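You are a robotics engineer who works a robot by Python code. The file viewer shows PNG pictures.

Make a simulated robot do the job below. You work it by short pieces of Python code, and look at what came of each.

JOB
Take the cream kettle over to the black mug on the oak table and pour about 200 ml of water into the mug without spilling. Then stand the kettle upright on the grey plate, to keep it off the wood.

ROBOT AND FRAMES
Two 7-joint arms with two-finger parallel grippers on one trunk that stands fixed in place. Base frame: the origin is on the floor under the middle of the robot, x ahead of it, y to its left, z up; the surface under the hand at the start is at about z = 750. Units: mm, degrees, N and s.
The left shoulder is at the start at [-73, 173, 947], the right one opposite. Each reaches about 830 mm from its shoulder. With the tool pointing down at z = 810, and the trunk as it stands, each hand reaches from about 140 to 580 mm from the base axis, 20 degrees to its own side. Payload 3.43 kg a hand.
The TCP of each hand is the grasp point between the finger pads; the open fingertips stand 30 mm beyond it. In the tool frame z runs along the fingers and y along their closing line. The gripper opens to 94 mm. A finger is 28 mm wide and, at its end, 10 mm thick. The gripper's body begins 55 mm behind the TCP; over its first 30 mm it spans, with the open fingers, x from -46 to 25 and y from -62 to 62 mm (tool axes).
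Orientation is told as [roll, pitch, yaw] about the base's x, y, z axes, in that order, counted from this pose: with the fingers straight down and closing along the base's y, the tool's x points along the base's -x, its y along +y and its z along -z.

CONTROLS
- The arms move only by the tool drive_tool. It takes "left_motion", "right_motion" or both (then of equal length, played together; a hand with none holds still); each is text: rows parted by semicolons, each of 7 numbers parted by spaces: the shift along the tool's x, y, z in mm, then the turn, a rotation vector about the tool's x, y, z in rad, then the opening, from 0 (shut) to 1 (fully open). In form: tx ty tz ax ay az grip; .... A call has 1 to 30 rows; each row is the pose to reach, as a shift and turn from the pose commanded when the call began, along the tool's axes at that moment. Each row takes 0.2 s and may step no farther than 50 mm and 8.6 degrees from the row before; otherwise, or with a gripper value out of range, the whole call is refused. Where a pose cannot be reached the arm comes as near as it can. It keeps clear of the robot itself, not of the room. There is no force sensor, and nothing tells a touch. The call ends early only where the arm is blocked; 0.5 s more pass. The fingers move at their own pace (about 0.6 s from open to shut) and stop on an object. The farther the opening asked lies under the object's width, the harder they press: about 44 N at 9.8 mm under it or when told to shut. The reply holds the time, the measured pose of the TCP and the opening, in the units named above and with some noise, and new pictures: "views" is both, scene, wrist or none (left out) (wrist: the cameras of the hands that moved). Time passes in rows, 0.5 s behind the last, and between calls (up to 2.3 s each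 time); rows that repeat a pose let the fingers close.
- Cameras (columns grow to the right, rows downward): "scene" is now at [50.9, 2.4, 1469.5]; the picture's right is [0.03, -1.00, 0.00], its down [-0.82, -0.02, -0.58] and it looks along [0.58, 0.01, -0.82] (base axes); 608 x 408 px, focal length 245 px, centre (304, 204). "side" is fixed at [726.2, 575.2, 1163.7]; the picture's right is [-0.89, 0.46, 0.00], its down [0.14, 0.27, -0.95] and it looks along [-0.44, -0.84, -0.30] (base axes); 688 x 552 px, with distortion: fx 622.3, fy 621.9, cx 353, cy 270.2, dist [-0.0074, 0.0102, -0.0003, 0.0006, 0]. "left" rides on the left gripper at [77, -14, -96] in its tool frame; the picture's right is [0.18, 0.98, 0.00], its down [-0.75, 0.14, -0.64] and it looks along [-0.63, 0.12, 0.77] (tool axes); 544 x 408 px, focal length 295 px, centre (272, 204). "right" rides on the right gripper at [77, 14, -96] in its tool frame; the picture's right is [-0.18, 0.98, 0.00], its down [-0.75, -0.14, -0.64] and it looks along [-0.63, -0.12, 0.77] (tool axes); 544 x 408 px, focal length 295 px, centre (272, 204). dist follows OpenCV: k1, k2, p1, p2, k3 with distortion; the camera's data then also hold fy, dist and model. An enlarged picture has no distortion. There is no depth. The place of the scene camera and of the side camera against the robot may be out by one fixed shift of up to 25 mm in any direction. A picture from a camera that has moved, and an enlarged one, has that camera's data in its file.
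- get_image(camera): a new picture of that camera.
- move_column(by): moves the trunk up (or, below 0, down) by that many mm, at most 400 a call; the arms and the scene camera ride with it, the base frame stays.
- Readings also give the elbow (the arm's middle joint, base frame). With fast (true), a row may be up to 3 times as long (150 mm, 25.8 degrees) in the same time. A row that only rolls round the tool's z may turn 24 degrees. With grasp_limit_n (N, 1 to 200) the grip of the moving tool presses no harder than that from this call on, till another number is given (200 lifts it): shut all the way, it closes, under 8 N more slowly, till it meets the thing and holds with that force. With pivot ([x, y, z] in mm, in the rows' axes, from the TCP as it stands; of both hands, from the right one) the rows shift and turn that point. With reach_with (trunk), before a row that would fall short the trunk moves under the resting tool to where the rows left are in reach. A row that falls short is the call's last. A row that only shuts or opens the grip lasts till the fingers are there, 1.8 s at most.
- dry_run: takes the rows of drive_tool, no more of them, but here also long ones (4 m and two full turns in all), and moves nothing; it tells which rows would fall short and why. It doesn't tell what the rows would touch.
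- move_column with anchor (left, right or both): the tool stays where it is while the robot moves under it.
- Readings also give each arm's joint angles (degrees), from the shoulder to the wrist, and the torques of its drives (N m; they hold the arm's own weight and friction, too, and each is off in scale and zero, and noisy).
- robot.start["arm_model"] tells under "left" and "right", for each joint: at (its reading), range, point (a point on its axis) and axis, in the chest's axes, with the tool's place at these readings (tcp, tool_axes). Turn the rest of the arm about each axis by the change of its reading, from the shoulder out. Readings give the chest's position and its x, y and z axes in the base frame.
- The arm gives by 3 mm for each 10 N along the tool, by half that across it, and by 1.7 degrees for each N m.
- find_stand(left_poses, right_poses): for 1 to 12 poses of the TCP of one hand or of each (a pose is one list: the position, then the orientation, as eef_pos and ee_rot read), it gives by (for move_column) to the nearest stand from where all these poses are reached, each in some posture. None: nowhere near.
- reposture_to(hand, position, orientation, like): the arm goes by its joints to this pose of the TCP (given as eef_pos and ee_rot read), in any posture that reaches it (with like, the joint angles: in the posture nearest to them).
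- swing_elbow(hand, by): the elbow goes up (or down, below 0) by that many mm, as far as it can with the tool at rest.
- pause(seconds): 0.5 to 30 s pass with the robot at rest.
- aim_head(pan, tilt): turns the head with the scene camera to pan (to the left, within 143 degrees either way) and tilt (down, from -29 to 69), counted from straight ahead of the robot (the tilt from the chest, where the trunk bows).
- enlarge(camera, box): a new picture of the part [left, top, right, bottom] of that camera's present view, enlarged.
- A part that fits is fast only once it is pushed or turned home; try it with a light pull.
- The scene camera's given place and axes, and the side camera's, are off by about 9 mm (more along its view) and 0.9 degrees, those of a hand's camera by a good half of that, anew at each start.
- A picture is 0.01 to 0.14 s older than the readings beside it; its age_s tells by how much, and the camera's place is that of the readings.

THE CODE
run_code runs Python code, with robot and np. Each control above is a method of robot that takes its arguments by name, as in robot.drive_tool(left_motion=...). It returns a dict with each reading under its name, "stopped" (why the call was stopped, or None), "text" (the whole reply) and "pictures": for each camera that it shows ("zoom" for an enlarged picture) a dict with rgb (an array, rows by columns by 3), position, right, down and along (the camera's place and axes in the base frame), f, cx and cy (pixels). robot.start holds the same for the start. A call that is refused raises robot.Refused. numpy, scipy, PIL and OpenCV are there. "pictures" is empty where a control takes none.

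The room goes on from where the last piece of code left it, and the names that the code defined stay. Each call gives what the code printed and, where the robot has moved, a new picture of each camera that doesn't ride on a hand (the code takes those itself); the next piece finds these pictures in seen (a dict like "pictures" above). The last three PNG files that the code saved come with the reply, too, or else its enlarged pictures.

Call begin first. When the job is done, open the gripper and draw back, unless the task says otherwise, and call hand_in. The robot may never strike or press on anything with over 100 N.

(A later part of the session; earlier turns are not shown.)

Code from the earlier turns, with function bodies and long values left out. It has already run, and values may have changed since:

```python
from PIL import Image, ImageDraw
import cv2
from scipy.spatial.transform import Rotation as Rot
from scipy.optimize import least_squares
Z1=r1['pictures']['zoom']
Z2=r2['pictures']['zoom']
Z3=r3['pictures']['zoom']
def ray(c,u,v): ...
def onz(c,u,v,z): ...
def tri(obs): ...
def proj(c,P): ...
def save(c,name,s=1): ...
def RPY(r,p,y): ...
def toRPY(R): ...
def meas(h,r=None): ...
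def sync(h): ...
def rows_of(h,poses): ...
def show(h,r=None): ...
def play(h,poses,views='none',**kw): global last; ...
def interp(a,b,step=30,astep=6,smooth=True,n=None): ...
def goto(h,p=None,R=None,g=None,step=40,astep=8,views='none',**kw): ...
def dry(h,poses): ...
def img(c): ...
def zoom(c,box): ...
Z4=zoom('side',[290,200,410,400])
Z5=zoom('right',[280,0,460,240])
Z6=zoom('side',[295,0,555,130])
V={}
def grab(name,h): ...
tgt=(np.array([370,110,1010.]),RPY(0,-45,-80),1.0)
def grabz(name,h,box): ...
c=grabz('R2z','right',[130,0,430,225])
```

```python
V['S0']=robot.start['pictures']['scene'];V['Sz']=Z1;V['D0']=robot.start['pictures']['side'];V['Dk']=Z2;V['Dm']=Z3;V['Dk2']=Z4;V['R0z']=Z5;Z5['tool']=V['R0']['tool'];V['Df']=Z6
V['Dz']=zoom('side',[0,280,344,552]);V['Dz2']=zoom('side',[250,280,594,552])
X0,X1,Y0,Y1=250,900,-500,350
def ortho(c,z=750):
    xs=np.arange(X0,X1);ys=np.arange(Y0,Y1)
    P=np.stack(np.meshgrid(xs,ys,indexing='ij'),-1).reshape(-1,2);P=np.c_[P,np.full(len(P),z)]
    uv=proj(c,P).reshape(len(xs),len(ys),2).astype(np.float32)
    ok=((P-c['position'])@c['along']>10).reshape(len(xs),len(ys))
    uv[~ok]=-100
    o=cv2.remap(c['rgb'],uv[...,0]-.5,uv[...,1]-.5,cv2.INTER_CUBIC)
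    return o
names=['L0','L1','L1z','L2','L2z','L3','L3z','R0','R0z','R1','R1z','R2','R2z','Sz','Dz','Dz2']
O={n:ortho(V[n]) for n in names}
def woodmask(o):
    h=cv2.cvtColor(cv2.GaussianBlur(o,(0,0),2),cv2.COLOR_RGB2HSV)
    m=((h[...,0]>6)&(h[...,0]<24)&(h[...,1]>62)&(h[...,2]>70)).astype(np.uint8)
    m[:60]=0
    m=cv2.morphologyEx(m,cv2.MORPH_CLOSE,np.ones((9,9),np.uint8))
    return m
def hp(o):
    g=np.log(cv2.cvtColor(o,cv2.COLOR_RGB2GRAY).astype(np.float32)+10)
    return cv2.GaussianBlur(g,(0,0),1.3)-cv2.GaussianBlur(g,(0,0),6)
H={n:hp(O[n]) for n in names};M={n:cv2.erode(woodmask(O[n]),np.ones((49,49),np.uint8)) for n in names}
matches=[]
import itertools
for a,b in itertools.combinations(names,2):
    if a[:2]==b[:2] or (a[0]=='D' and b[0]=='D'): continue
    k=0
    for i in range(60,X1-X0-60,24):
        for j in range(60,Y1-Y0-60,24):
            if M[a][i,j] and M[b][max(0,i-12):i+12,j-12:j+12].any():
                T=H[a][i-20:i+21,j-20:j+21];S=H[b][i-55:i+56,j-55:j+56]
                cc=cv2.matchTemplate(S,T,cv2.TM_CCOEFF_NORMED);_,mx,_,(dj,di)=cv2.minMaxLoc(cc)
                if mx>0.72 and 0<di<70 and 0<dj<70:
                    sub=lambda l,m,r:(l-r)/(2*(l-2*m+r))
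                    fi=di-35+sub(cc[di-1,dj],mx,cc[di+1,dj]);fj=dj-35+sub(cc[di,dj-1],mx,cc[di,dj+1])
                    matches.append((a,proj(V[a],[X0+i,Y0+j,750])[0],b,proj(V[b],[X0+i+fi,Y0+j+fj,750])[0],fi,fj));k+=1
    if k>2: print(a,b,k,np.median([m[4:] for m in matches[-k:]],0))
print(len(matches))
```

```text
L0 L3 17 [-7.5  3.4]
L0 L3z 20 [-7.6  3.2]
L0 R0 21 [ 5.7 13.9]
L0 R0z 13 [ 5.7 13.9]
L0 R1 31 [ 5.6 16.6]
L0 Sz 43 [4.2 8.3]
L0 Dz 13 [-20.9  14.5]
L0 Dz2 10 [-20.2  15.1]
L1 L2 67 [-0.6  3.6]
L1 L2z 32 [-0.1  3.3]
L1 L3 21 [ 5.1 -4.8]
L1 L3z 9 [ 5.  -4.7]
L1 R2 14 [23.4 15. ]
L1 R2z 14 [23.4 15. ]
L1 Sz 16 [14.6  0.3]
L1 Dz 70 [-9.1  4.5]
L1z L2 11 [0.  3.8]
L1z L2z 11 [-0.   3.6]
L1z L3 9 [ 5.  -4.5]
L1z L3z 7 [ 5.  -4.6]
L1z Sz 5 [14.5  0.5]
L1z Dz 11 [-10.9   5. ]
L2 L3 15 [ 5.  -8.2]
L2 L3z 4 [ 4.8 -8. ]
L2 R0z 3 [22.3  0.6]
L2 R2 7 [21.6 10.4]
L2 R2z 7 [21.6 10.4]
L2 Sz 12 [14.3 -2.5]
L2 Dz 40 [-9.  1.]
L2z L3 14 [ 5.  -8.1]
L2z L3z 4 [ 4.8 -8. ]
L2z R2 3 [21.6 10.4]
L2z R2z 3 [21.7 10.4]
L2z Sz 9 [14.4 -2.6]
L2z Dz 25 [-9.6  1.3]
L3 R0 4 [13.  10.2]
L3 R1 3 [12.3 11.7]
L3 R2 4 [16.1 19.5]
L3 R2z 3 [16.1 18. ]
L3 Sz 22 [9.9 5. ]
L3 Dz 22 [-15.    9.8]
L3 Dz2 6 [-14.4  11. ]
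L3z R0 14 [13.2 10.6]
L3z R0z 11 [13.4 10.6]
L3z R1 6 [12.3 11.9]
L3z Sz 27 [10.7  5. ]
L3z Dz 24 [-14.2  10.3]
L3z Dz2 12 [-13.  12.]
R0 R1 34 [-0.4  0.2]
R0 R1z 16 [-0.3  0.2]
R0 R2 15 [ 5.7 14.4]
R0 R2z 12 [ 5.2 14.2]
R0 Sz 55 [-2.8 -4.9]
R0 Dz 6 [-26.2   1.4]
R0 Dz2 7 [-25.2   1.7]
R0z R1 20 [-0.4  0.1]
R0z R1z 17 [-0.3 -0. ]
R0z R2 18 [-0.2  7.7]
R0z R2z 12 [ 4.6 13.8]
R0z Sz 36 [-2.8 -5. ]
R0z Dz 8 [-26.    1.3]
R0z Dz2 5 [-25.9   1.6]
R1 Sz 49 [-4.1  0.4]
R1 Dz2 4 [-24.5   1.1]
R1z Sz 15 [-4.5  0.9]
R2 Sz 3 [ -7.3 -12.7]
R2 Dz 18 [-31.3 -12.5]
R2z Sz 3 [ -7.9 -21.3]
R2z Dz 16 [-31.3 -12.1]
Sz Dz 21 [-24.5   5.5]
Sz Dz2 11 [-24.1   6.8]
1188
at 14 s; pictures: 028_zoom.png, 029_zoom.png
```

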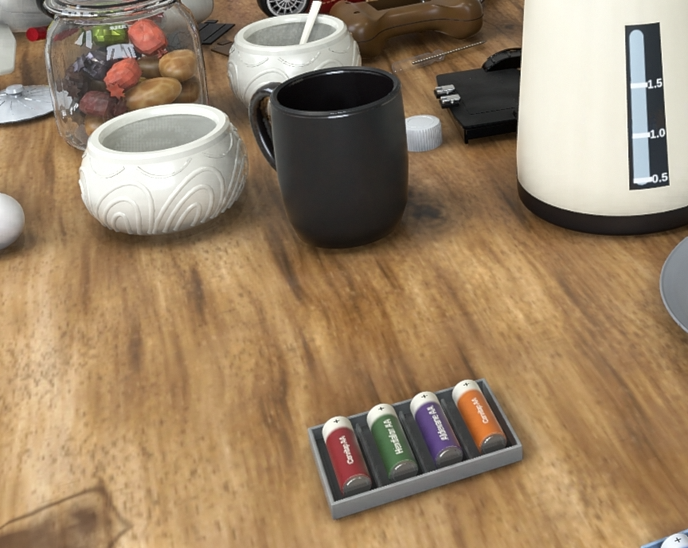

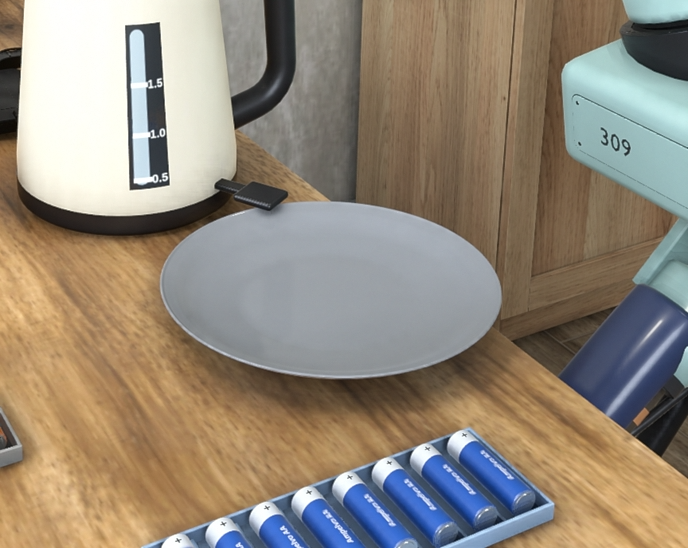

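```python
G={'L':0,'R':1,'S':2,'D':3}
def corr(c,g,x=None):
    x=CAL if x is None else x
    k=G[g];t=x[6*k:6*k+3];a=x[6*k+3:6*k+6]
    A=np.stack([c['right'],c['down'],c['along']],1)
    A2=A@Rot.from_rotvec(np.radians(a)).as_matrix()
    d=dict(c);d['position']=np.array(c['position'])+A@t;d['right'],d['down'],d['along']=A2.T
    return d
h2=lambda n,u,v:(n,u/2,v/2)
pts={
 'g_tl':[h2('L1z',592,520),h2('L2z',369,330),('Dk',301,253.5),('Dk2',241.5,250.5)],
 'g_tr':[h2('L1z',530,501),h2('L2z',287,287),('Dk',343.5,250),('Dk2',289,247.5)],
 'g_bl':[h2('L1z',659,183),h2('L2z',447,73),('Dk',306,459),('Dk2',247,477.5)],
 'g_br':[h2('L1z',589,147),h2('L2z',367,20),('Dk',356,453.5),('Dk2',302.5,471)],
 'knob':[h2('R1z',568,789),h2('R2z',675,669),h2('L2z',236,688),('Sz',384,140),('Dk',272,72),('Dk2',210,51.5)],
 'cap':[h2('R1z',302,657),h2('R2z',143,110),h2('L2z',517,530),('Dm',486,241),('Dk',46,373)],
 'sw1':[h2('R1z',790,152),('R0z',351,30)],
 'sw2':[h2('R1z',825,207),('R0z',363,55)],
 'b1':[h2('L3z',911,146),('Dz2',554,503),('Sz',22,271)],
 'b2':[h2('L3z',731,213),('Dz2',470,429),('Sz',72,272)],
 'c1':[h2('L3z',538,745),('Dz',482,379),('Sz',195,144)],
 'c2':[h2('L3z',657,711),('Dz',522,446),('Sz',152,143)],
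}
tips=[('L2z',148/2,395/2,[1,-1]),('L2z',163/2,585/2,[-1,-1]),('L2z',890/2,523/2,[1,1]),('L2z',824/2,685/2,[-1,1]),
      ('R1z',131/2,582/2,[1,-1]),('R1z',205/2,742/2,[-1,-1]),('R1z',864/2,451/2,[1,1]),('R1z',862/2,640/2,[-1,1])]
pairs={}
for m in matches: pairs.setdefault((m[0],m[2]),[]).append(m)
pp=[]
for (a,b),ms in pairs.items():
    if len(ms)<3: continue
    d=np.array([m[4:] for m in ms]);ok=np.linalg.norm(d-np.median(d,0),axis=1)<6
    pp.append((a,b,np.array([m[1] for m in ms])[ok],np.array([m[3] for m in ms])[ok]))
def onzv(c,uv,z):
    d=c['along']+((uv[:,0]-c['cx'])/c['f'])[:,None]*c['right']+((uv[:,1]-c['cy'])/c['f'])[:,None]*c['down']
    return c['position']+d*((z-c['position'][2])/d[:,2])[:,None]
def resid(x,verbose=False):
    C={n:corr(V[n],n[0],x) for n in V};r=[]
    for a,b,ua,ub in pp:
        if len(ua)==0: continue
        e=(onzv(C[a],ua,x[24])-onzv(C[b],ub,x[24]))[:,:2]
        r.append(e.ravel()/1.0/np.sqrt(max(1,len(ua)/3)))
    if verbose: print('plane rms',np.sqrt(np.mean(np.concatenate(r)**2)))
    for k,o in pts.items():
        P,e=tri([(C[n],u,v) for n,u,v in o])
        for n,u,v in o:
            p,d=ray(C[n],u,v);r.append(np.cross(P-p,d)/0.7)
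        if verbose: print(k,P,e)
    for n,u,v,(sx,sy) in tips:
        tp,tR=V[n]['tool'];P=tp+tR@np.array([sx*x[25],sy*47,x[26]])
        p,d=ray(C[n],u,v);r.append(np.cross(P-p,d)/0.7)
        if verbose: print(n,np.cross(P-p,d))
    sig=np.array([3,3,4,.5,.5,.5]*2+[15,15,15,.9,.9,.9]*2)
    r.append(x[:24]/sig);r.append([(x[24]-750)/10,(x[25]-13)/1.5,(x[26]-30)/1])
    return np.concatenate(r)
x0=np.r_[np.zeros(24),750,13,30]
sol=least_squares(resid,x0,loss='soft_l1');CAL=sol.x
np.set_printoptions(precision=2)
print(CAL[:24].reshape(4,6),CAL[24:]);_=resid(CAL,True)
C={n:corr(V[n],n[0]) for n in V}
```

```text
[[ 8.12  8.89 -2.77  0.42  0.63  0.09]
 [ 1.32  2.14 -1.49  0.67 -0.03  0.22]
 [-9.49 -2.77 -8.73 -0.21  0.19 -0.48]
 [-6.4   1.63 -2.73 -0.1  -1.14 -0.04]] [752.28  13.61  22.54]
plane rms 0.3168645667414315
g_tl [ 445.63 -118.27  897.67] [0.4  0.46 0.2  0.65]
g_tr [ 423.7  -113.48  897.65] [0.23 0.56 0.37 0.13]
g_bl [ 450.25 -107.62  786.94] [0.43 0.63 0.23 0.36]
g_br [ 424.11 -101.47  787.22] [0.57 0.42 0.37 0.07]
knob [ 433.91 -179.07  979.14] [0.6  0.77 1.02 0.39 0.68 0.74]
cap [ 536.08 -318.38  769.36] [0.78 0.95 1.18 1.28 1.22]
sw1 [348.84 -75.47 771.63] [0.35 0.35]
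sw2 [369.47 -63.29 771.54] [0.03 0.03]
b1 [380.43 222.31 761.08] [0.37 0.07 0.35]
b2 [381.03 160.49 759.93] [0.24 0.78 0.7 ]
c1 [586.35  10.69 758.95] [2.45 1.74 0.84]
c2 [585.11  72.43 759.42] [2.11 1.03 1.22]
L2z [ 0.02 -0.01  0.01]
L2z [ 0.05 -0.14  0.2 ]
L2z [ 0.48 -0.81  1.05]
L2z [ 0.44 -0.76  1.31]
R1z [ 0.17 -0.42  0.33]
R1z [-0.11 -0.37  0.11]
R1z [-0.52 -0.05 -0.34]
R1z [-0.32 -0.32 -0.37]
at 14 s; pictures: none, as the robot has not moved
```

```python
def draw(c,lines,name,s=2,gamma=1):
    a=c['rgb']
    if gamma!=1: a=(255*(a/255.)**gamma).astype(np.uint8)
    im=Image.fromarray(a);im=im.resize((int(im.width*s),int(im.height*s)),Image.LANCZOS);d=ImageDraw.Draw(im)
    for L,col in lines:
        uv=proj(c,np.array(L))*s
        if len(uv)==1: d.ellipse([uv[0,0]-3,uv[0,1]-3,uv[0,0]+3,uv[0,1]+3],outline=col)
        else: d.line([tuple(p) for p in uv],fill=col,width=1)
    im.save(name)
def fingers(tp,tR,w=94):
    out=[]
    for sy in(-1,1):
        out.append(([tp+tR@np.array([x,sy*w/2,z]) for x,z in[(14,-55),(14,30),(-14,30),(-14,-55),(14,-55)]],'red'))
    return out
draw(C['Df'],fingers(*meas('left',robot.start))+fingers(*meas('right',robot.start)),'a.png')
Zs=zoom('side',[220,30,360,150]);draw(corr(Zs,'D'),fingers(*meas('right')),'b.png',1.5)
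Zs2=zoom('side',[430,90,590,240]);draw(corr(Zs2,'D'),fingers(*meas('left')),'c.png',1.5)
```

```text
at 14 s; pictures: a.png, b.png, c.png
```

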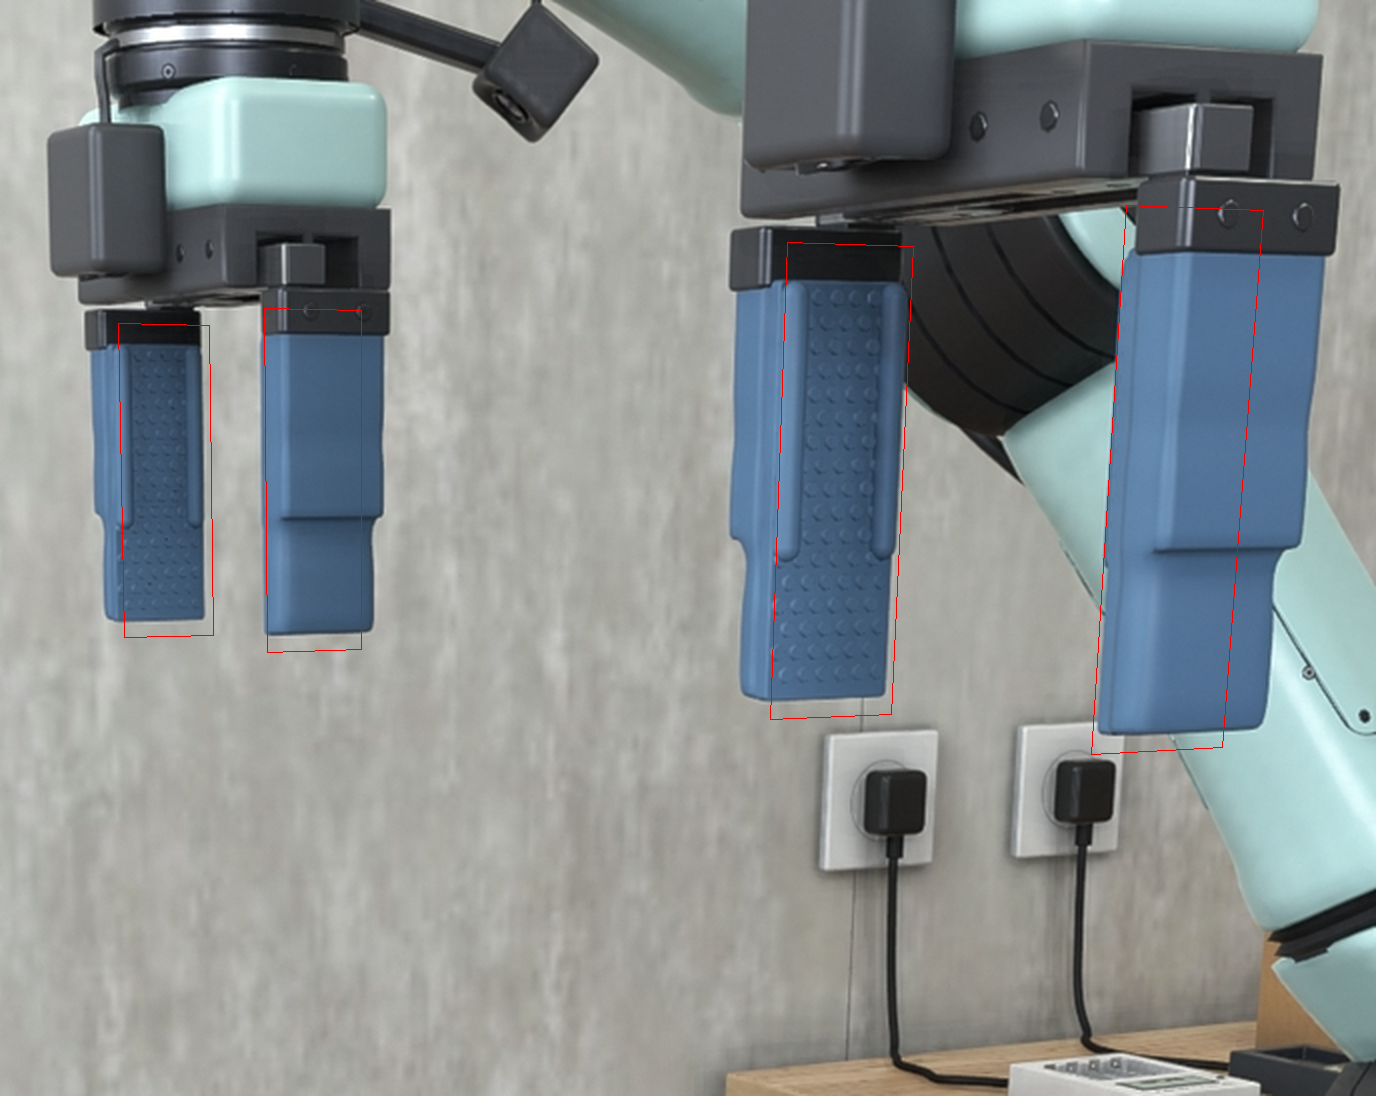

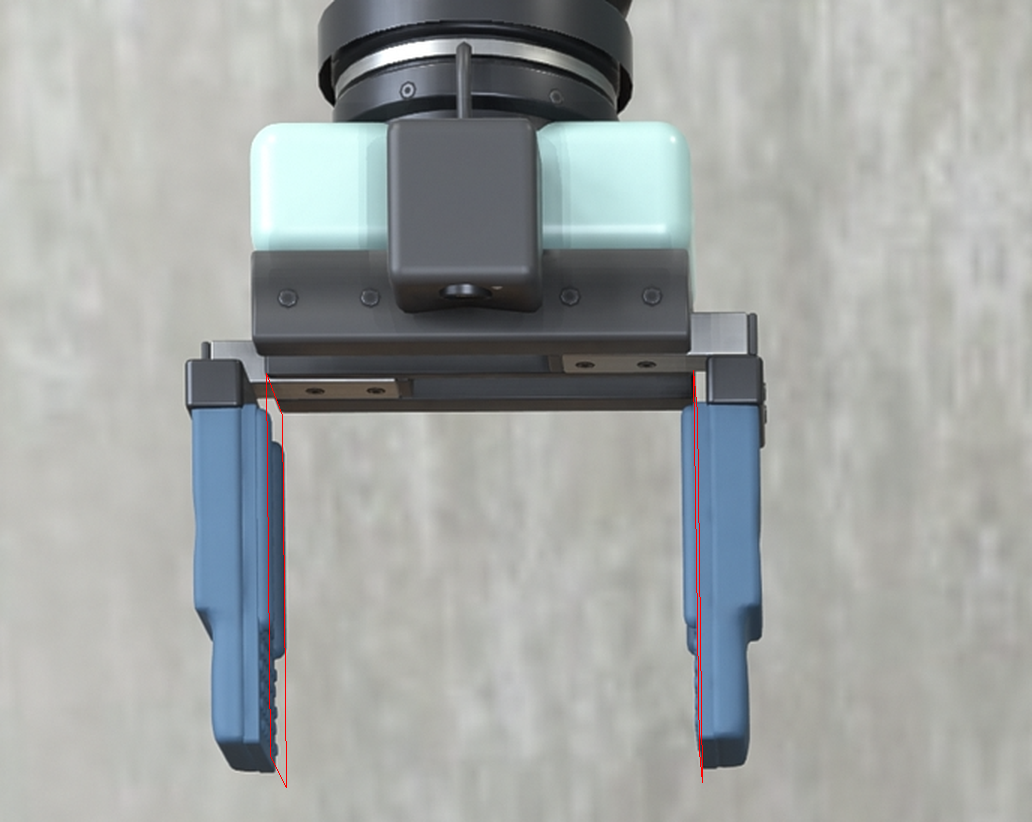

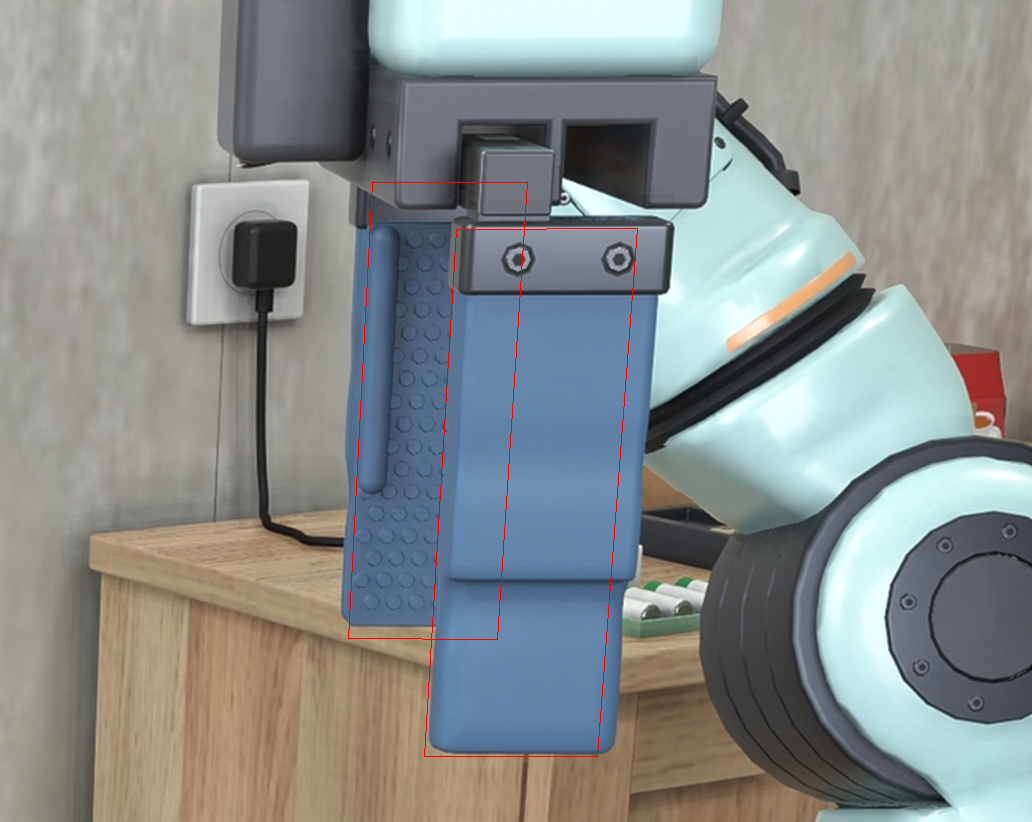

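```python
V['Ds']=Zs;V['Ds2']=Zs2
tl0,tr0=meas('left',robot.start),meas('right',robot.start);tl3,tr2=meas('left'),meas('right')
tips2=[('Df',771/2,699/2,tl0,[-1,-1]),('Df',885/2,696/2,tl0,[1,-1]),('Df',1098/2,733/2,tl0,[-1,1]),
       ('Df',120/2,620/2,tr0,[-1,-1]),('Df',204/2,619/2,tr0,[1,-1]),('Df',265/2,634/2,tr0,[-1,1]),
       ('Ds',274/1.5,771/1.5,tr2,[1,1]),('Ds',701/1.5,768/1.5,tr2,[1,-1]),('Ds2',429/1.5,748/1.5,tl3,[-1,1])]
def resid(x,verbose=False):
    C={n:corr(V[n],n[0],x) for n in V};r=[]
    for a,b,ua,ub in pp:
        if len(ua)==0: continue
        e=(onzv(C[a],ua,x[24])-onzv(C[b],ub,x[24]))[:,:2]
        r.append(e.ravel()/1.0/np.sqrt(max(1,len(ua)/3)))
    if verbose: print('plane rms',np.sqrt(np.mean(np.concatenate(r)**2)))
    for k,o in pts.items():
        P,e=tri([(C[n],u,v) for n,u,v in o])
        for n,u,v in o:
            p,d=ray(C[n],u,v);r.append(np.cross(P-p,d)/0.7)
        if verbose: print(k,P,e)
    for n,u,v,(tp,tR),(sx,sy) in [(n,u,v,V[n]['tool'],s) for n,u,v,s in tips]+tips2:
        P=tp+tR@np.array([sx*x[25],sy*x[26],29.5])
        p,d=ray(C[n],u,v);r.append(np.cross(P-p,d)/0.7)
        if verbose: print(n,np.cross(P-p,d))
    sig=np.array([4,4,5,.5,.5,.5]*2+[15,15,15,.9,.9,.9]*2)
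    r.append(x[:24]/sig);r.append([(x[24]-750)/10,(x[25]-13.5)/1,(x[26]-48)/1])
    return np.concatenate(r)
sol=least_squares(resid,np.r_[CAL[:26],48],loss='soft_l1');CAL=sol.x
print(CAL[:24].reshape(4,6),CAL[24:]);_=resid(CAL,True)
C={n:corr(V[n],n[0]) for n in V}
def fitcircle(obs,x0):
    def f(x):
        r=[]
        for n,uv in obs:
            c=C[n] if isinstance(n,str) else n
            P=onzv(c,np.array(uv,float),x[2]);r+=list(np.linalg.norm(P[:,:2]-x[:2],axis=1)-x[3])
        return r
    s=least_squares(f,x0);print(s.x,'rms',np.sqrt(np.mean(s.fun**2)));return s.x
d2=lambda L:[(u/2,v/2) for u,v in L]
mug_in=fitcircle([('R2z',d2([(126,538),(200,488),(260,503),(309,565),(240,609),(170,592),(150,499)])),
  ('L2z',d2([(676,570),(770,506),(720,517),(863,560),(765,623),(700,605),(830,519)])),
  ('Dm',[(236,198),(340,152),(437,175),(330,220),(280,218),(400,203),(280,165)])],[600,-210,850,35])
plate=fitcircle([('L3z',d2([(84,270),(330,22),(650,340),(410,589),(200,62),(550,118),(580,515),(230,535)])),
  ('Dz2',[(160,285),(502,295),(330,378),(340,202)]),('Sz',[(97,275),(180,203),(175,352)]),
  ('R1z',d2([(796,260),(880,3),(990,438),(850,387)]))],[380,20,770,100])
```

```text
[[ 7.3   5.64 -2.26  0.31  0.74  0.03]
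 [ 1.08 -1.24  0.61  0.54  0.1   0.19]
 [-8.29  1.6  -6.   -0.05  0.08 -0.57]
 [-4.41  2.79  0.56 -0.19 -1.23 -0.02]] [750.52  13.59  48.16]
plane rms 0.3494235378264238
g_tl [ 444.89 -117.48  895.43] [0.21 0.44 0.17 0.54]
g_tr [ 423.01 -112.75  895.39] [0.45 0.55 0.38 0.13]
g_bl [ 449.49 -107.07  784.95] [0.7  0.66 0.23 0.32]
g_br [ 423.41 -101.    785.2 ] [0.89 0.43 0.47 0.18]
knob [ 433.11 -178.68  976.26] [0.4  0.43 0.78 0.36 0.58 0.68]
cap [ 535.51 -317.23  767.24] [0.9  1.11 1.29 1.49 1.02]
sw1 [348.25 -75.23 769.32] [0.23 0.23]
sw2 [368.79 -63.05 769.32] [0.14 0.14]
b1 [379.02 222.01 759.15] [0.65 0.41 0.44]
b2 [379.76 160.32 757.91] [0.47 0.42 0.84]
c1 [585.04  11.3  757.28] [2.52 1.79 0.84]
c2 [583.69  72.92 757.81] [2.23 1.17 1.18]
L2z [-0.51  0.8  -0.73]
L2z [-1.25  0.45 -0.39]
L2z [ 0.24 -0.8   0.88]
L2z [-0.57 -1.06  0.86]
R1z [-0.09 -1.05  0.51]
R1z [-0.37 -1.56  0.54]
R1z [-0.55 -0.59 -0.51]
R1z [-0.27 -1.48 -0.66]
Df [-0.17  0.19 -0.9 ]
Df [ 0.12 -0.07 -0.22]
Df [-0.17  0.17 -0.36]
Df [-0.86  0.35  0.45]
Df [-0.51  0.19  1.09]
Df [-0.82  0.36  0.66]
Ds [-3.8  -9.16 95.54]
Ds [  4.57   8.83 -94.96]
Ds2 [ 1.   -0.67 -0.51]
[ 613.05 -205.94  850.69   35.93] rms 1.3671215028816526
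[378.74  25.78 770.77  99.35] rms 0.916191573112803
at 14 s; pictures: none, as the robot has not moved
```

```python
tips2[6]=('Ds',274/1.5,771/1.5,tr2,[1,-1]);tips2[7]=('Ds',701/1.5,768/1.5,tr2,[1,1])
sol=least_squares(resid,CAL,loss='soft_l1');CAL=sol.x
print(CAL[:24].reshape(4,6),CAL[24:])
C={n:corr(V[n],n[0]) for n in V}
PT={k:tri([(C[n],u,v) for n,u,v in o])[0] for k,o in pts.items()};print(PT)
# kettle: centre, yaw, cone radii; handle centreline in the kettle's plane
sil_body=[('L1z',d2([(303,200),(297,300),(291,450),(288,560),(728,270),(700,400),(670,540)])),
 ('L2z',d2([(538,270),(500,400),(475,500),(75,170),(35,300)])),
 ('R1z',d2([(341,400),(345,520),(735,380),(748,500)])),
 ('R2z',d2([(430,270),(460,400),(485,510),(842,200),(862,330)])),
 ('Dk',[(166,400),(171,290),(176,200),(437,385),(424,280),(412,180)])]
def raydist(p,d,P): 
    q=P-p;return np.linalg.norm(q-(q@d)[:,None]*d,axis=1)
zs=np.linspace(770,950,181)
def fb(x):
    r=[]
    for n,L in sil_body:
        for u,v in L:
            p,d=ray(C[n],u,v);P=p+d*((zs-p[2])/d[2])[:,None]
            t=np.linspace(100,1200,2200);P=p+d*t[:,None];P=P[(P[:,2]>765)&(P[:,2]<960)]
            r.append(np.min(np.linalg.norm(P[:,:2]-x[:2],axis=1)-(x[2]+(x[3]-x[2])*(P[:,2]-780)/160)))
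    return r
s=least_squares(fb,[420,-175,78,65],diff_step=1e-3);KB=s.x;print('body',KB,np.round(s.fun,1))
sil_h=[('L1z',d2([(280,173),(200,171),(140,195),(103,260),(90,340),(80,420),(110,597),(160,627),(270,640),(280,246),(210,244),(172,265),(158,350),(147,450),(148,530),(185,563),(270,573)])),
 ('R1z',d2([(417,200),(425,90),(465,34),(503,80),(515,200),(535,330),(555,450),(432,320),(470,465)])),
 ('R2z',d2([(830,85),(960,38),(1030,60),(1070,150),(850,152),(950,118),(975,145),(1005,230),(1024,300),(980,345),(880,388),(980,435),(1060,400)])),
 ('Dk',[(420,116),(460,111),(497,131),(511,180),(513,260),(510,320),(485,357),(445,378),(420,158),(455,151),(470,170),(474,250),(473,312),(440,339)])]
def handle_line(x):
    yaw,rv,rv2,zt,zb,rc=x[:6]
    Pq=[(60,zt),(rv-rc,zt)]+[(rv-rc+rc*np.sin(a),zt-rc+rc*np.cos(a)) for a in np.linspace(0,np.pi/2,12)]+[(rv2-rc+rc*np.cos(a),zb+rc-rc*np.sin(a)) for a in np.linspace(0,np.pi/2,12)]+[(70,zb)]
    Pq=np.array(Pq);t=np.linspace(0,len(Pq)-1,1200);Pq=np.c_[np.interp(t,np.arange(len(Pq)),Pq[:,0]),np.interp(t,np.arange(len(Pq)),Pq[:,1])]
    f=np.array([np.cos(np.radians(yaw)),np.sin(np.radians(yaw))])
    return np.c_[KB[:2]-Pq[:,:1]*f,Pq[:,1]]
def fh(x):
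    L=handle_line(x);r=[]
    for n,Q in sil_h:
        for u,v in Q:
            p,d=ray(C[n],u,v);r.append(raydist(p,d,L).min()-x[6])
    return r
s=least_squares(fh,[-12,120,120,935,810,25,11],diff_step=1e-4);KH=s.x;print('handle',KH,np.round(s.fun,1))
print('spout',tri([(C['Dk'],150,141),(C['L1z'],668/2,732/2),(C['L2z'],494/2,657/2),(C['R2z'],477/2,665/2),(C['Sz'],366,108)]))
```

```text
[[ 7.31  5.64 -2.3   0.3   0.74  0.04]
 [ 1.1  -1.16  0.45  0.54  0.09  0.19]
 [-8.4   1.56 -6.19 -0.05  0.09 -0.56]
 [-4.59  2.58  0.34 -0.2  -1.21 -0.01]] [750.61  13.63  48.41]
{'g_tl': array([ 444.88, -117.41,  895.54]), 'g_tr': array([ 423.01, -112.67,  895.5 ]), 'g_bl': array([ 449.51, -107.04,  785.04]), 'g_br': array([ 423.43, -100.96,  785.28]), 'knob': array([ 433.08, -178.68,  976.36]), 'cap': array([ 535.48, -317.29,  767.33]), 'sw1': array([348.26, -75.21, 769.39]), 'sw2': array([368.8 , -63.03, 769.39]), 'b1': array([379.08, 222.05, 759.17]), 'b2': array([379.81, 160.35, 757.94]), 'c1': array([585.1 ,  11.27, 757.37]), 'c2': array([583.76,  72.91, 757.89])}
body [ 421.26 -178.31   78.16   61.31] [ 0.   0.5  0.1 -0.7 -1.1 -0.1  1.1 -0.6 -0.3  1.1  0.8  1.2 -0.1 -0.4  0.3 -0.6  0.3 -0.7 -1.3  0.6 -0.5  0.1  0.9  1.  -0.  -0.6 -0.9]
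handle [  1.06 124.8  126.63 930.13 790.44  31.63  11.22] [ 0.8 -2.4 -1.6 -0.4 -0.2 -0.8  1.5  1.5 -1.9 -0.8  1.8 -1.2 -1.3 -0.2 -0.3 -1.2  1.6 -1.3 -1.1  0.9  0.6 -3.4  1.3  0.4 -0.4 -0.6  1.6 -0.8  1.  -0.8 -2.
  0.4 -1.   0.8  0.3 -0.1  2.1 -0.3  2.5 -0.3  0.8  0.8 -0.4  0.5  0.6 -0.3  0.7  1.3 -0.2  1.5  0.2 -0.5  0.2]
spout (array([ 502.72, -178.75,  944.95]), array([2.53, 0.63, 0.74, 1.89, 1.73]))
at 14 s; pictures: none, as the robot has not moved
```

```python
def circ(x,y,z,r,n=60): return [(x+r*np.cos(a),y+r*np.sin(a),z) for a in np.linspace(0,2*np.pi,n)]
mod=[(handle_line(KH)[::10],'red'),(circ(KB[0],KB[1],750.5,78),'lime'),(circ(KB[0],KB[1],943,61),'lime'),(circ(*mug_in),'red'),(circ(*plate),'red'),([[502.7,-178.8,945]],'red'),(circ(mug_in[0],mug_in[1],750.5,28),'lime')]
draw(C['Dk'],mod,'a.png',1.6,.7);draw(C['R2z'],mod,'b.png',2,.6);draw(C['Dm'],mod,'c.png',1.6,.6)
```

```text
at 14 s; pictures: a.png, b.png, c.png
```

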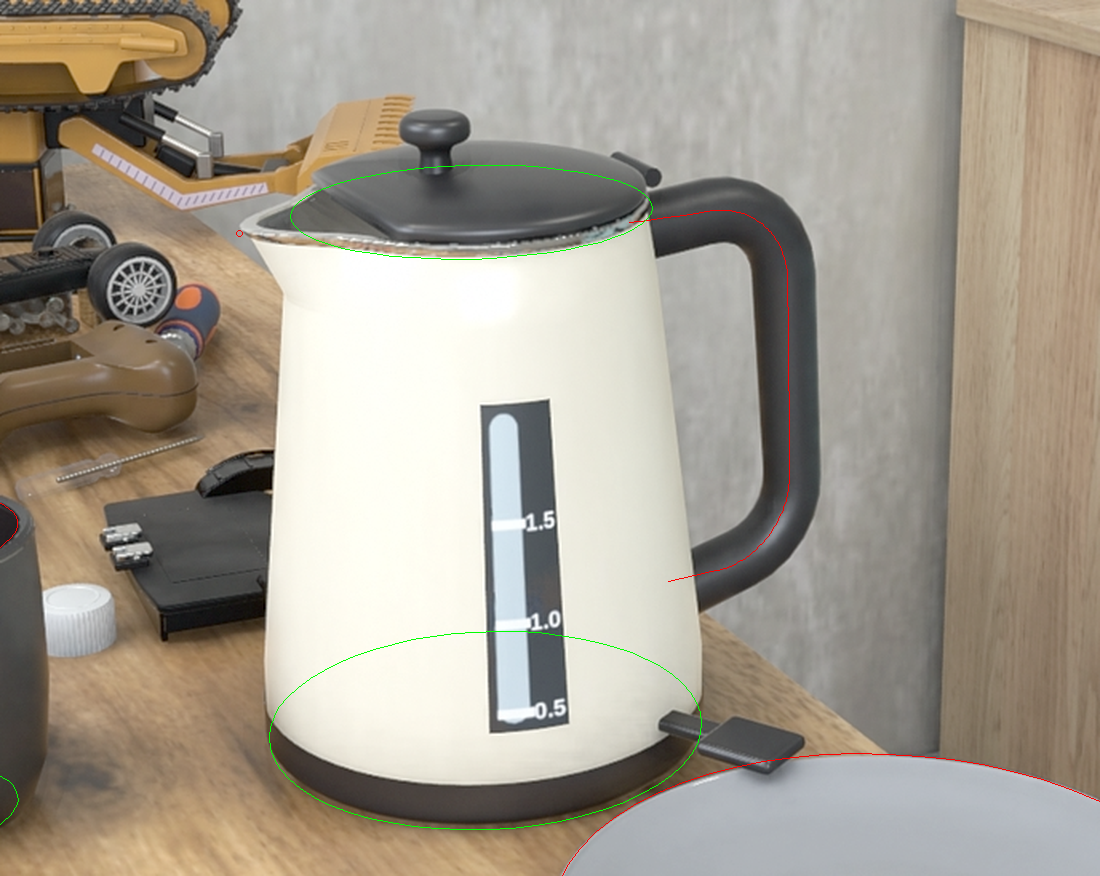

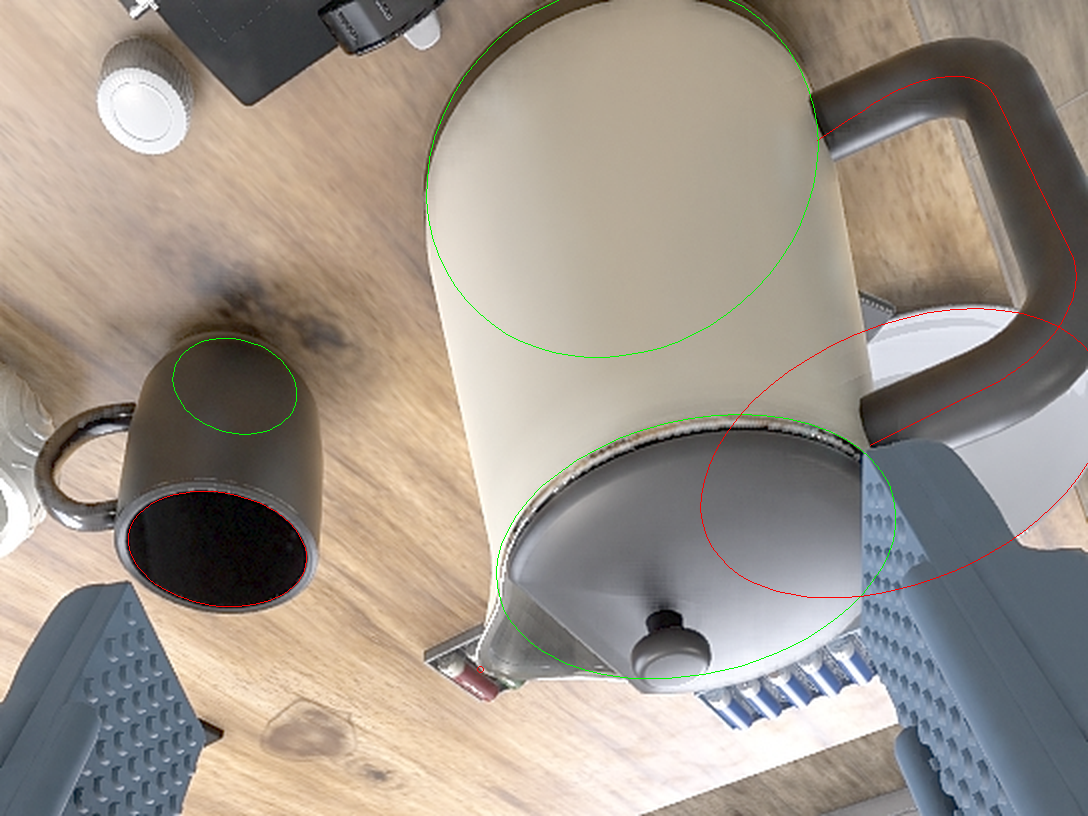

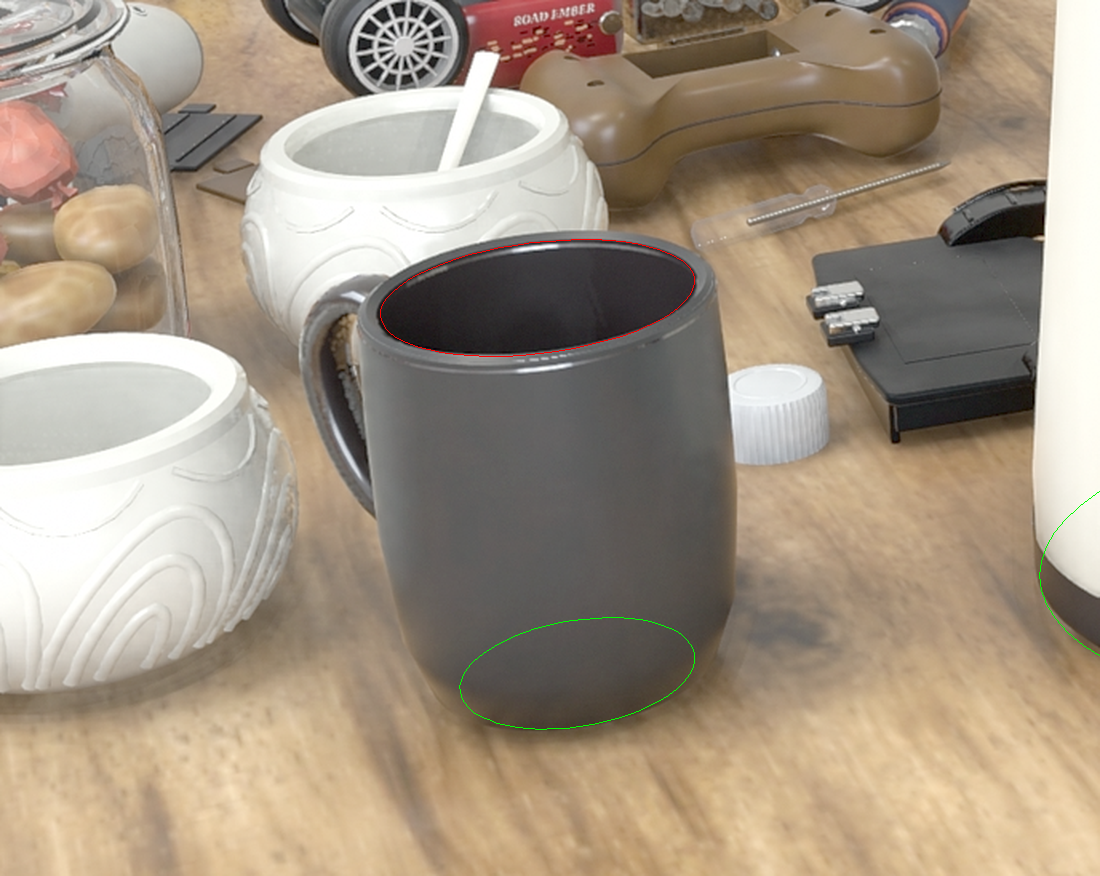

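```python
np.set_printoptions(precision=1)
print('lever',tri([(C['R1z'],790/2,152/2),(C['Dk'],462,448)]),tri([(C['R1z'],825/2,207/2),(C['Dk'],502,461)]),tri([(C['R1z'],757/2,261/2),(C['Dk'],481,476)]))
ZT=750.5
K0=np.array([KB[0],KB[1],ZT]);PSI0=0.5
LIP=np.array([81.,0,194.5]);MUG=np.array([613,-206,850.5]);PLATE=np.array([378.7,25.8])
def KR(psi,th): return Rot.from_euler('ZY',[psi,th],degrees=True).as_matrix()
def grasp(e,flip=False,z0=12,zg=126.5):
    R=RPY(0,-(90-e),90)
    if flip: R=R@Rot.from_euler('z',180,degrees=True).as_matrix()
    return np.array([-125.3,0,zg])-z0*R[:,2],R
def tool_from_base(b,psi,th,Gp,g=0.): 
    R=KR(psi,th);return (np.array(b)+R@Gp[0],R@Gp[1],g)
def tool_from_lip(l,psi,th,Gp,g=0.):
    R=KR(psi,th);return tool_from_base(np.array(l)-R@LIP,psi,th,Gp,g)
for e in(45,35):
  for psi in(-45,-70):
    Gp=grasp(e)
    f=KR(psi,0)[:,0]
    t0=tool_from_base(K0,PSI0,0,Gp,1)
    seq=[(t0[0]-90*t0[1][:,2],t0[1],1),t0,tool_from_base(K0+[0,0,60],0,0,Gp)]
    seq+=[tool_from_lip(np.r_[MUG[:2]-f[:2]*d,z],psi,th,Gp) for d,z,th in[(70,1000,0),(30,960,30),(12,900,50),(12,875,65),(12,870,80),(70,1000,0)]]
    seq+=[tool_from_base(np.r_[PLATE,z],0,0,Gp) for z in(810,760)]
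    print(e,psi);dry('right',seq)
```

```text
lever (array([355.8, -83.2, 777.8]), array([12., 12.])) (array([360.2, -64.1, 783.3]), array([4., 4.])) (array([371.8, -81.6, 771.8]), array([12.1, 12.1]))
45 -45
right hand would fall short: row 8 (row 8: the arm is stretched; short by 23.0 mm and 6.0 degrees; another posture of the arm reaches the last pose; with reach_with the robot looks for a place from which the rows are in reach)
45 -70
every row is in reach
35 -45
every row is in reach
35 -70
every row is in reach
at 14 s; pictures: scene, side
```

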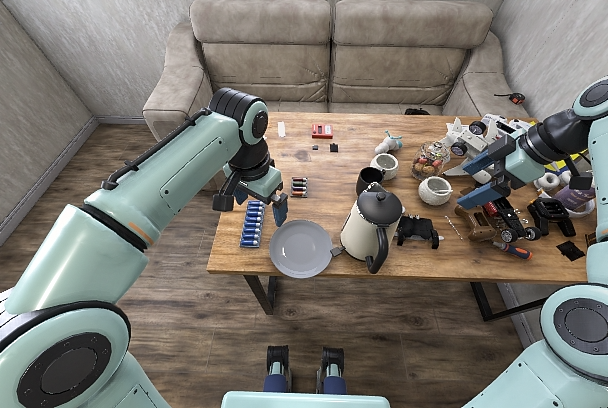

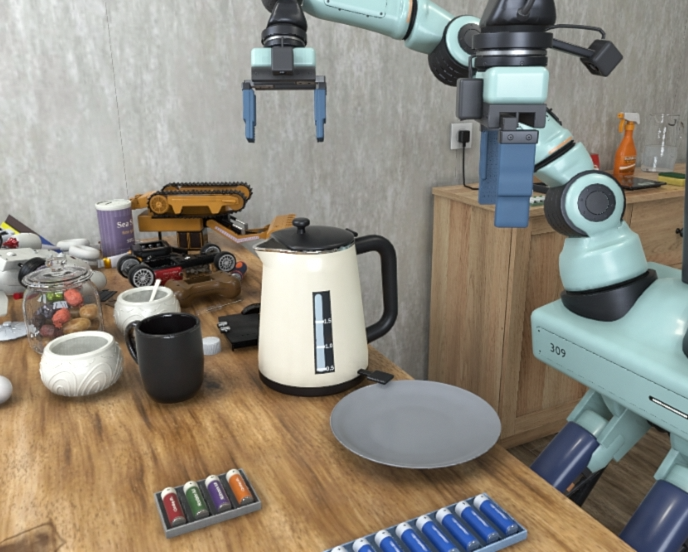

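```python
print('lever',tri([(C['R1z'],790/2,152/2),(C['Dk'],502,461)]),tri([(C['R1z'],825/2,207/2),(C['Dk'],481,476)]))
def campose(h):
    c=corr(V['R2' if h=='right' else 'L2'],h[0].upper());tp,tR=V['R2' if h=='right' else 'L2']['tool']
    return tR.T@(c['position']-tp),tR.T@np.stack([c['right'],c['down'],c['along']],1)
CAMT={h:campose(h) for h in('left','right')}
def predcam(h,tp,tR):
    A=tR@CAMT[h][1];return dict(position=tp+tR@CAMT[h][0],right=A[:,0],down=A[:,1],along=A[:,2],f=294.6,cx=272,cy=204)
Rv=Rot.from_euler('y',-32,degrees=True).as_matrix()@RPY(0,0,135)
cp=np.array([492,-178,1150.]);tp=cp-Rv@CAMT['right'][0];print(tp,proj(predcam('right',tp,Rv),[474,-178,945]))
cp2=np.array([618,-215,1080.]);tp2=cp2-Rv@CAMT['right'][0];print(tp2,proj(predcam('right',tp2,Rv),MUG))
r=dry('right',[(tp,Rv,1),(tp2+[0,0,60],Rv,1),(tp2,Rv,1)])
```

```text
lever (array([347.4, -76.6, 773.4]), array([0.8, 0.8])) (array([367.4, -64.6, 774.9]), array([0.6, 0.6]))
[ 506.5 -112.6 1047.1] [[447.5 117.4]]
[ 632.5 -149.6  977.1] [[418.6 112.8]]
right hand would fall short: row 2, 3 (row 2: the arm is stretched; short by 36.0 mm and 0.0 degrees; the last pose is in reach with the trunk moved by 100.0 mm; with reach_with the robot looks for a place from which the rows are in reach)
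at 14 s; pictures: scene, side
```

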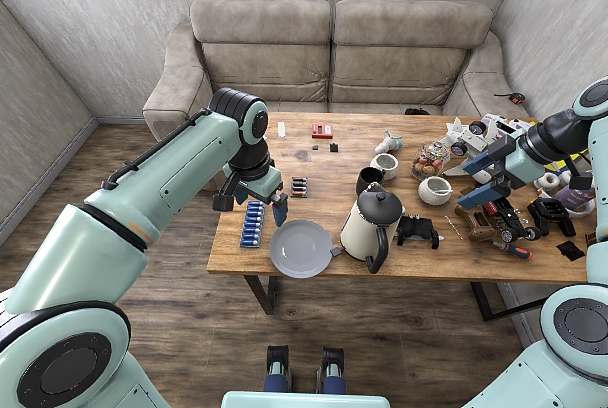

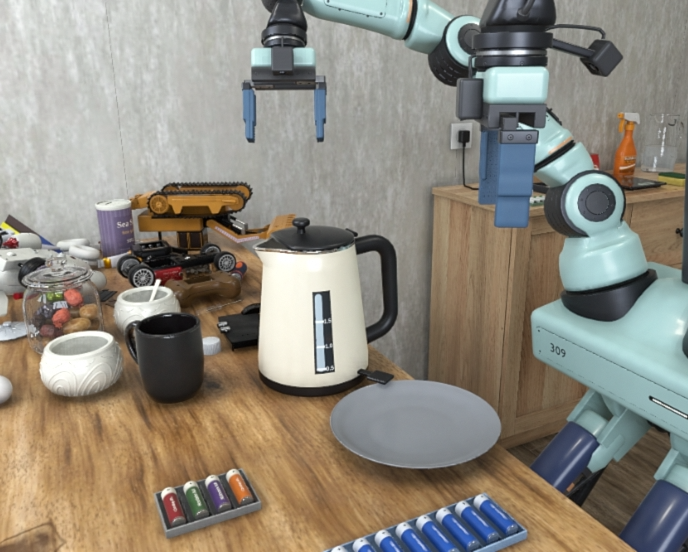

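```python
goto('left',[330,260,1080],RPY(0,0,-30))
Rv=Rot.from_euler('y',-22,degrees=True).as_matrix()@RPY(0,0,135)
cp=np.array([492,-178,1150.]);tp=cp-Rv@CAMT['right'][0];print(tp,proj(predcam('right',tp,Rv),[474,-178,945]))
r=dry('right',[(tp,Rv,1)])
if 'every' in r['text']:
    goto('right',tp+[0,0,15],Rv)
    c=grab('R3','right');save(c,'a.png',1.5)
    u,v=proj(corr(c,'R'),[478,-178,945])[0]
    c=grabz('R3z','right',[u-60,max(0,v-45),u+60,v+45]);draw(c,[],'b.png',2,.6)
```

```text
t 15.3 left [330.7, 259.3, 1080.4] [-0.1, 0.2, -30.0] w 93.9 q [-26.2, 4.1, -18.2, 75.9, -19.8, 92.6, -26.0] tau [-2.98, -7.12, 2.49, -5.72, -0.22, 0.2, 0.02] elb [35.9, 272.6, 1238.3] stopped None
[ 488.4 -112.6 1046.1] [[401.5  76.7]]
every row is in reach
t 18.7 right [487.2, -111.4, 1062.6] [-16.0, 15.5, 132.9] w 93.9 q [-10.4, 26.8, 23.8, 59.0, -42.9, 77.1, -108.3] tau [-5.28, -14.46, 2.89, -5.38, -0.3, -0.14, -0.08] elb [141.1, -221.0, 1186.3] stopped None
at 19 s; pictures: scene, side, a.png, b.png
```

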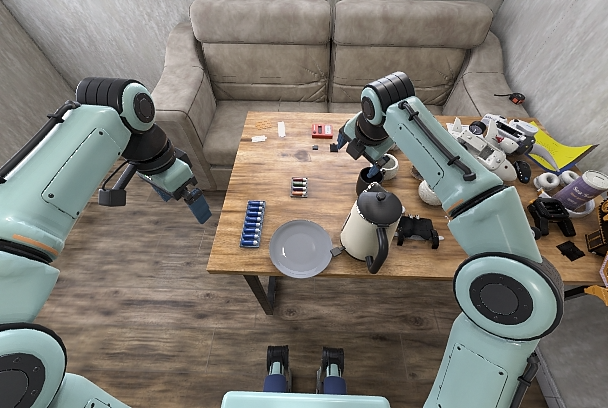

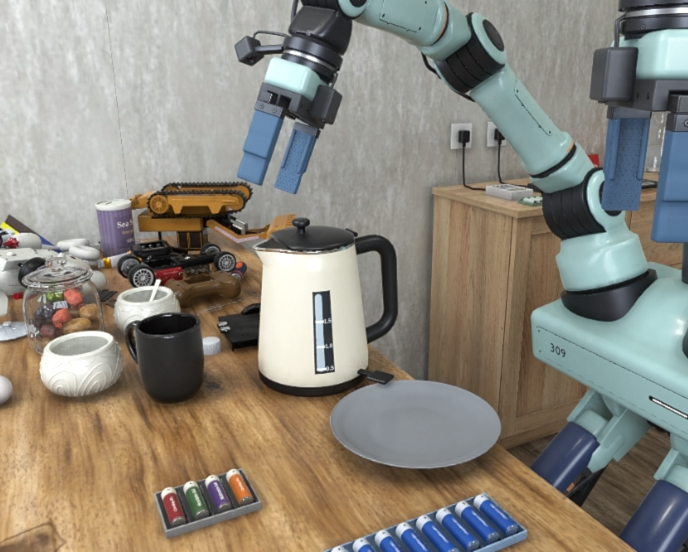

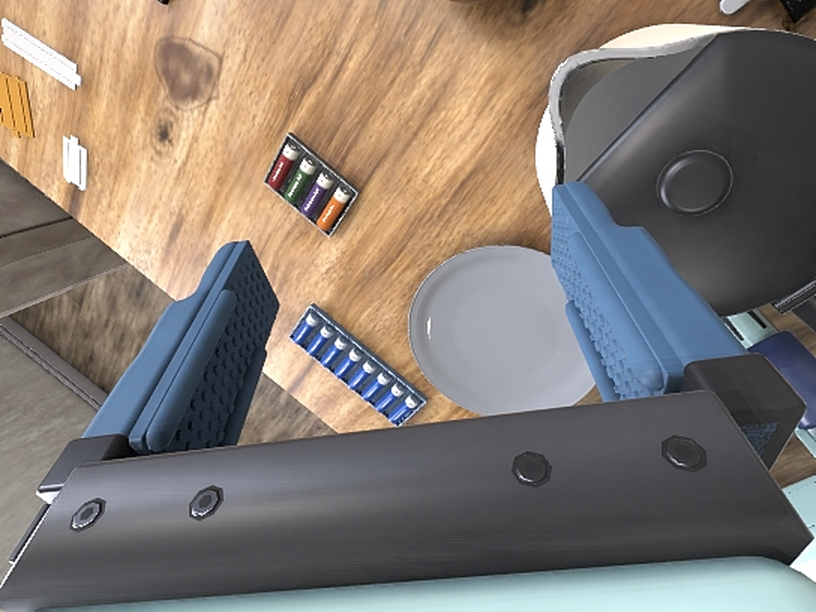

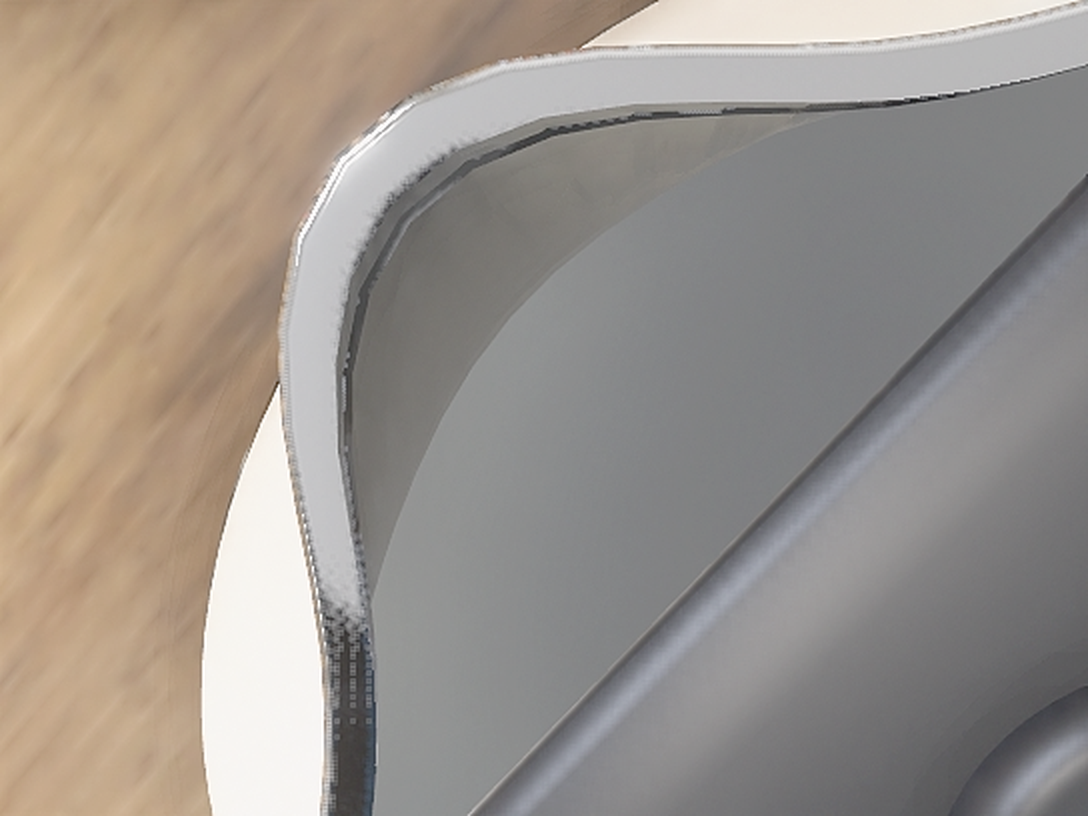

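```python
Rv=Rot.from_euler('y',-22,degrees=True).as_matrix()@RPY(0,0,90)
cp=np.array([490,-262,1160.]);tp=cp-Rv@CAMT['right'][0];print(tp,proj(predcam('right',tp,Rv),[[474,-178,945],MUG]))
r=dry('right',[(tp,Rv,1)])
if 'every' in r['text']:
    goto('right',tp,Rv)
    c=grab('R4','right');save(c,'a.png',1.5)
    u,v=proj(corr(c,'R'),[478,-178,945])[0]
    c=grabz('R4z','right',[u-60,max(0,v-45),u+60,v+45]);draw(c,[],'b.png',2,.6)
    u,v=proj(corr(V['R4'],'R'),MUG)[0]
    c=grabz('R4m','right',[u-60,max(0,v-45),u+60,v+45]);draw(c,[],'c.png',2,.4)
```

```text
[ 540.8 -185.9 1078.1] [[440.5  91.8]
 [284.1  33.2]]
every row is in reach
t 21.2 right [537.6, -184.5, 1077.5] [-22.1, 0.0, 90.1] w 93.9 q [-13.1, 45.8, 18.2, 12.2, -41.4, 94.2, -87.0] tau [-6.06, -16.97, 0.5, -3.84, 0.02, -0.32, -0.16] elb [204.8, -179.0, 1110.9] stopped None
at 21 s; pictures: scene, side, a.png, b.png, c.png
```

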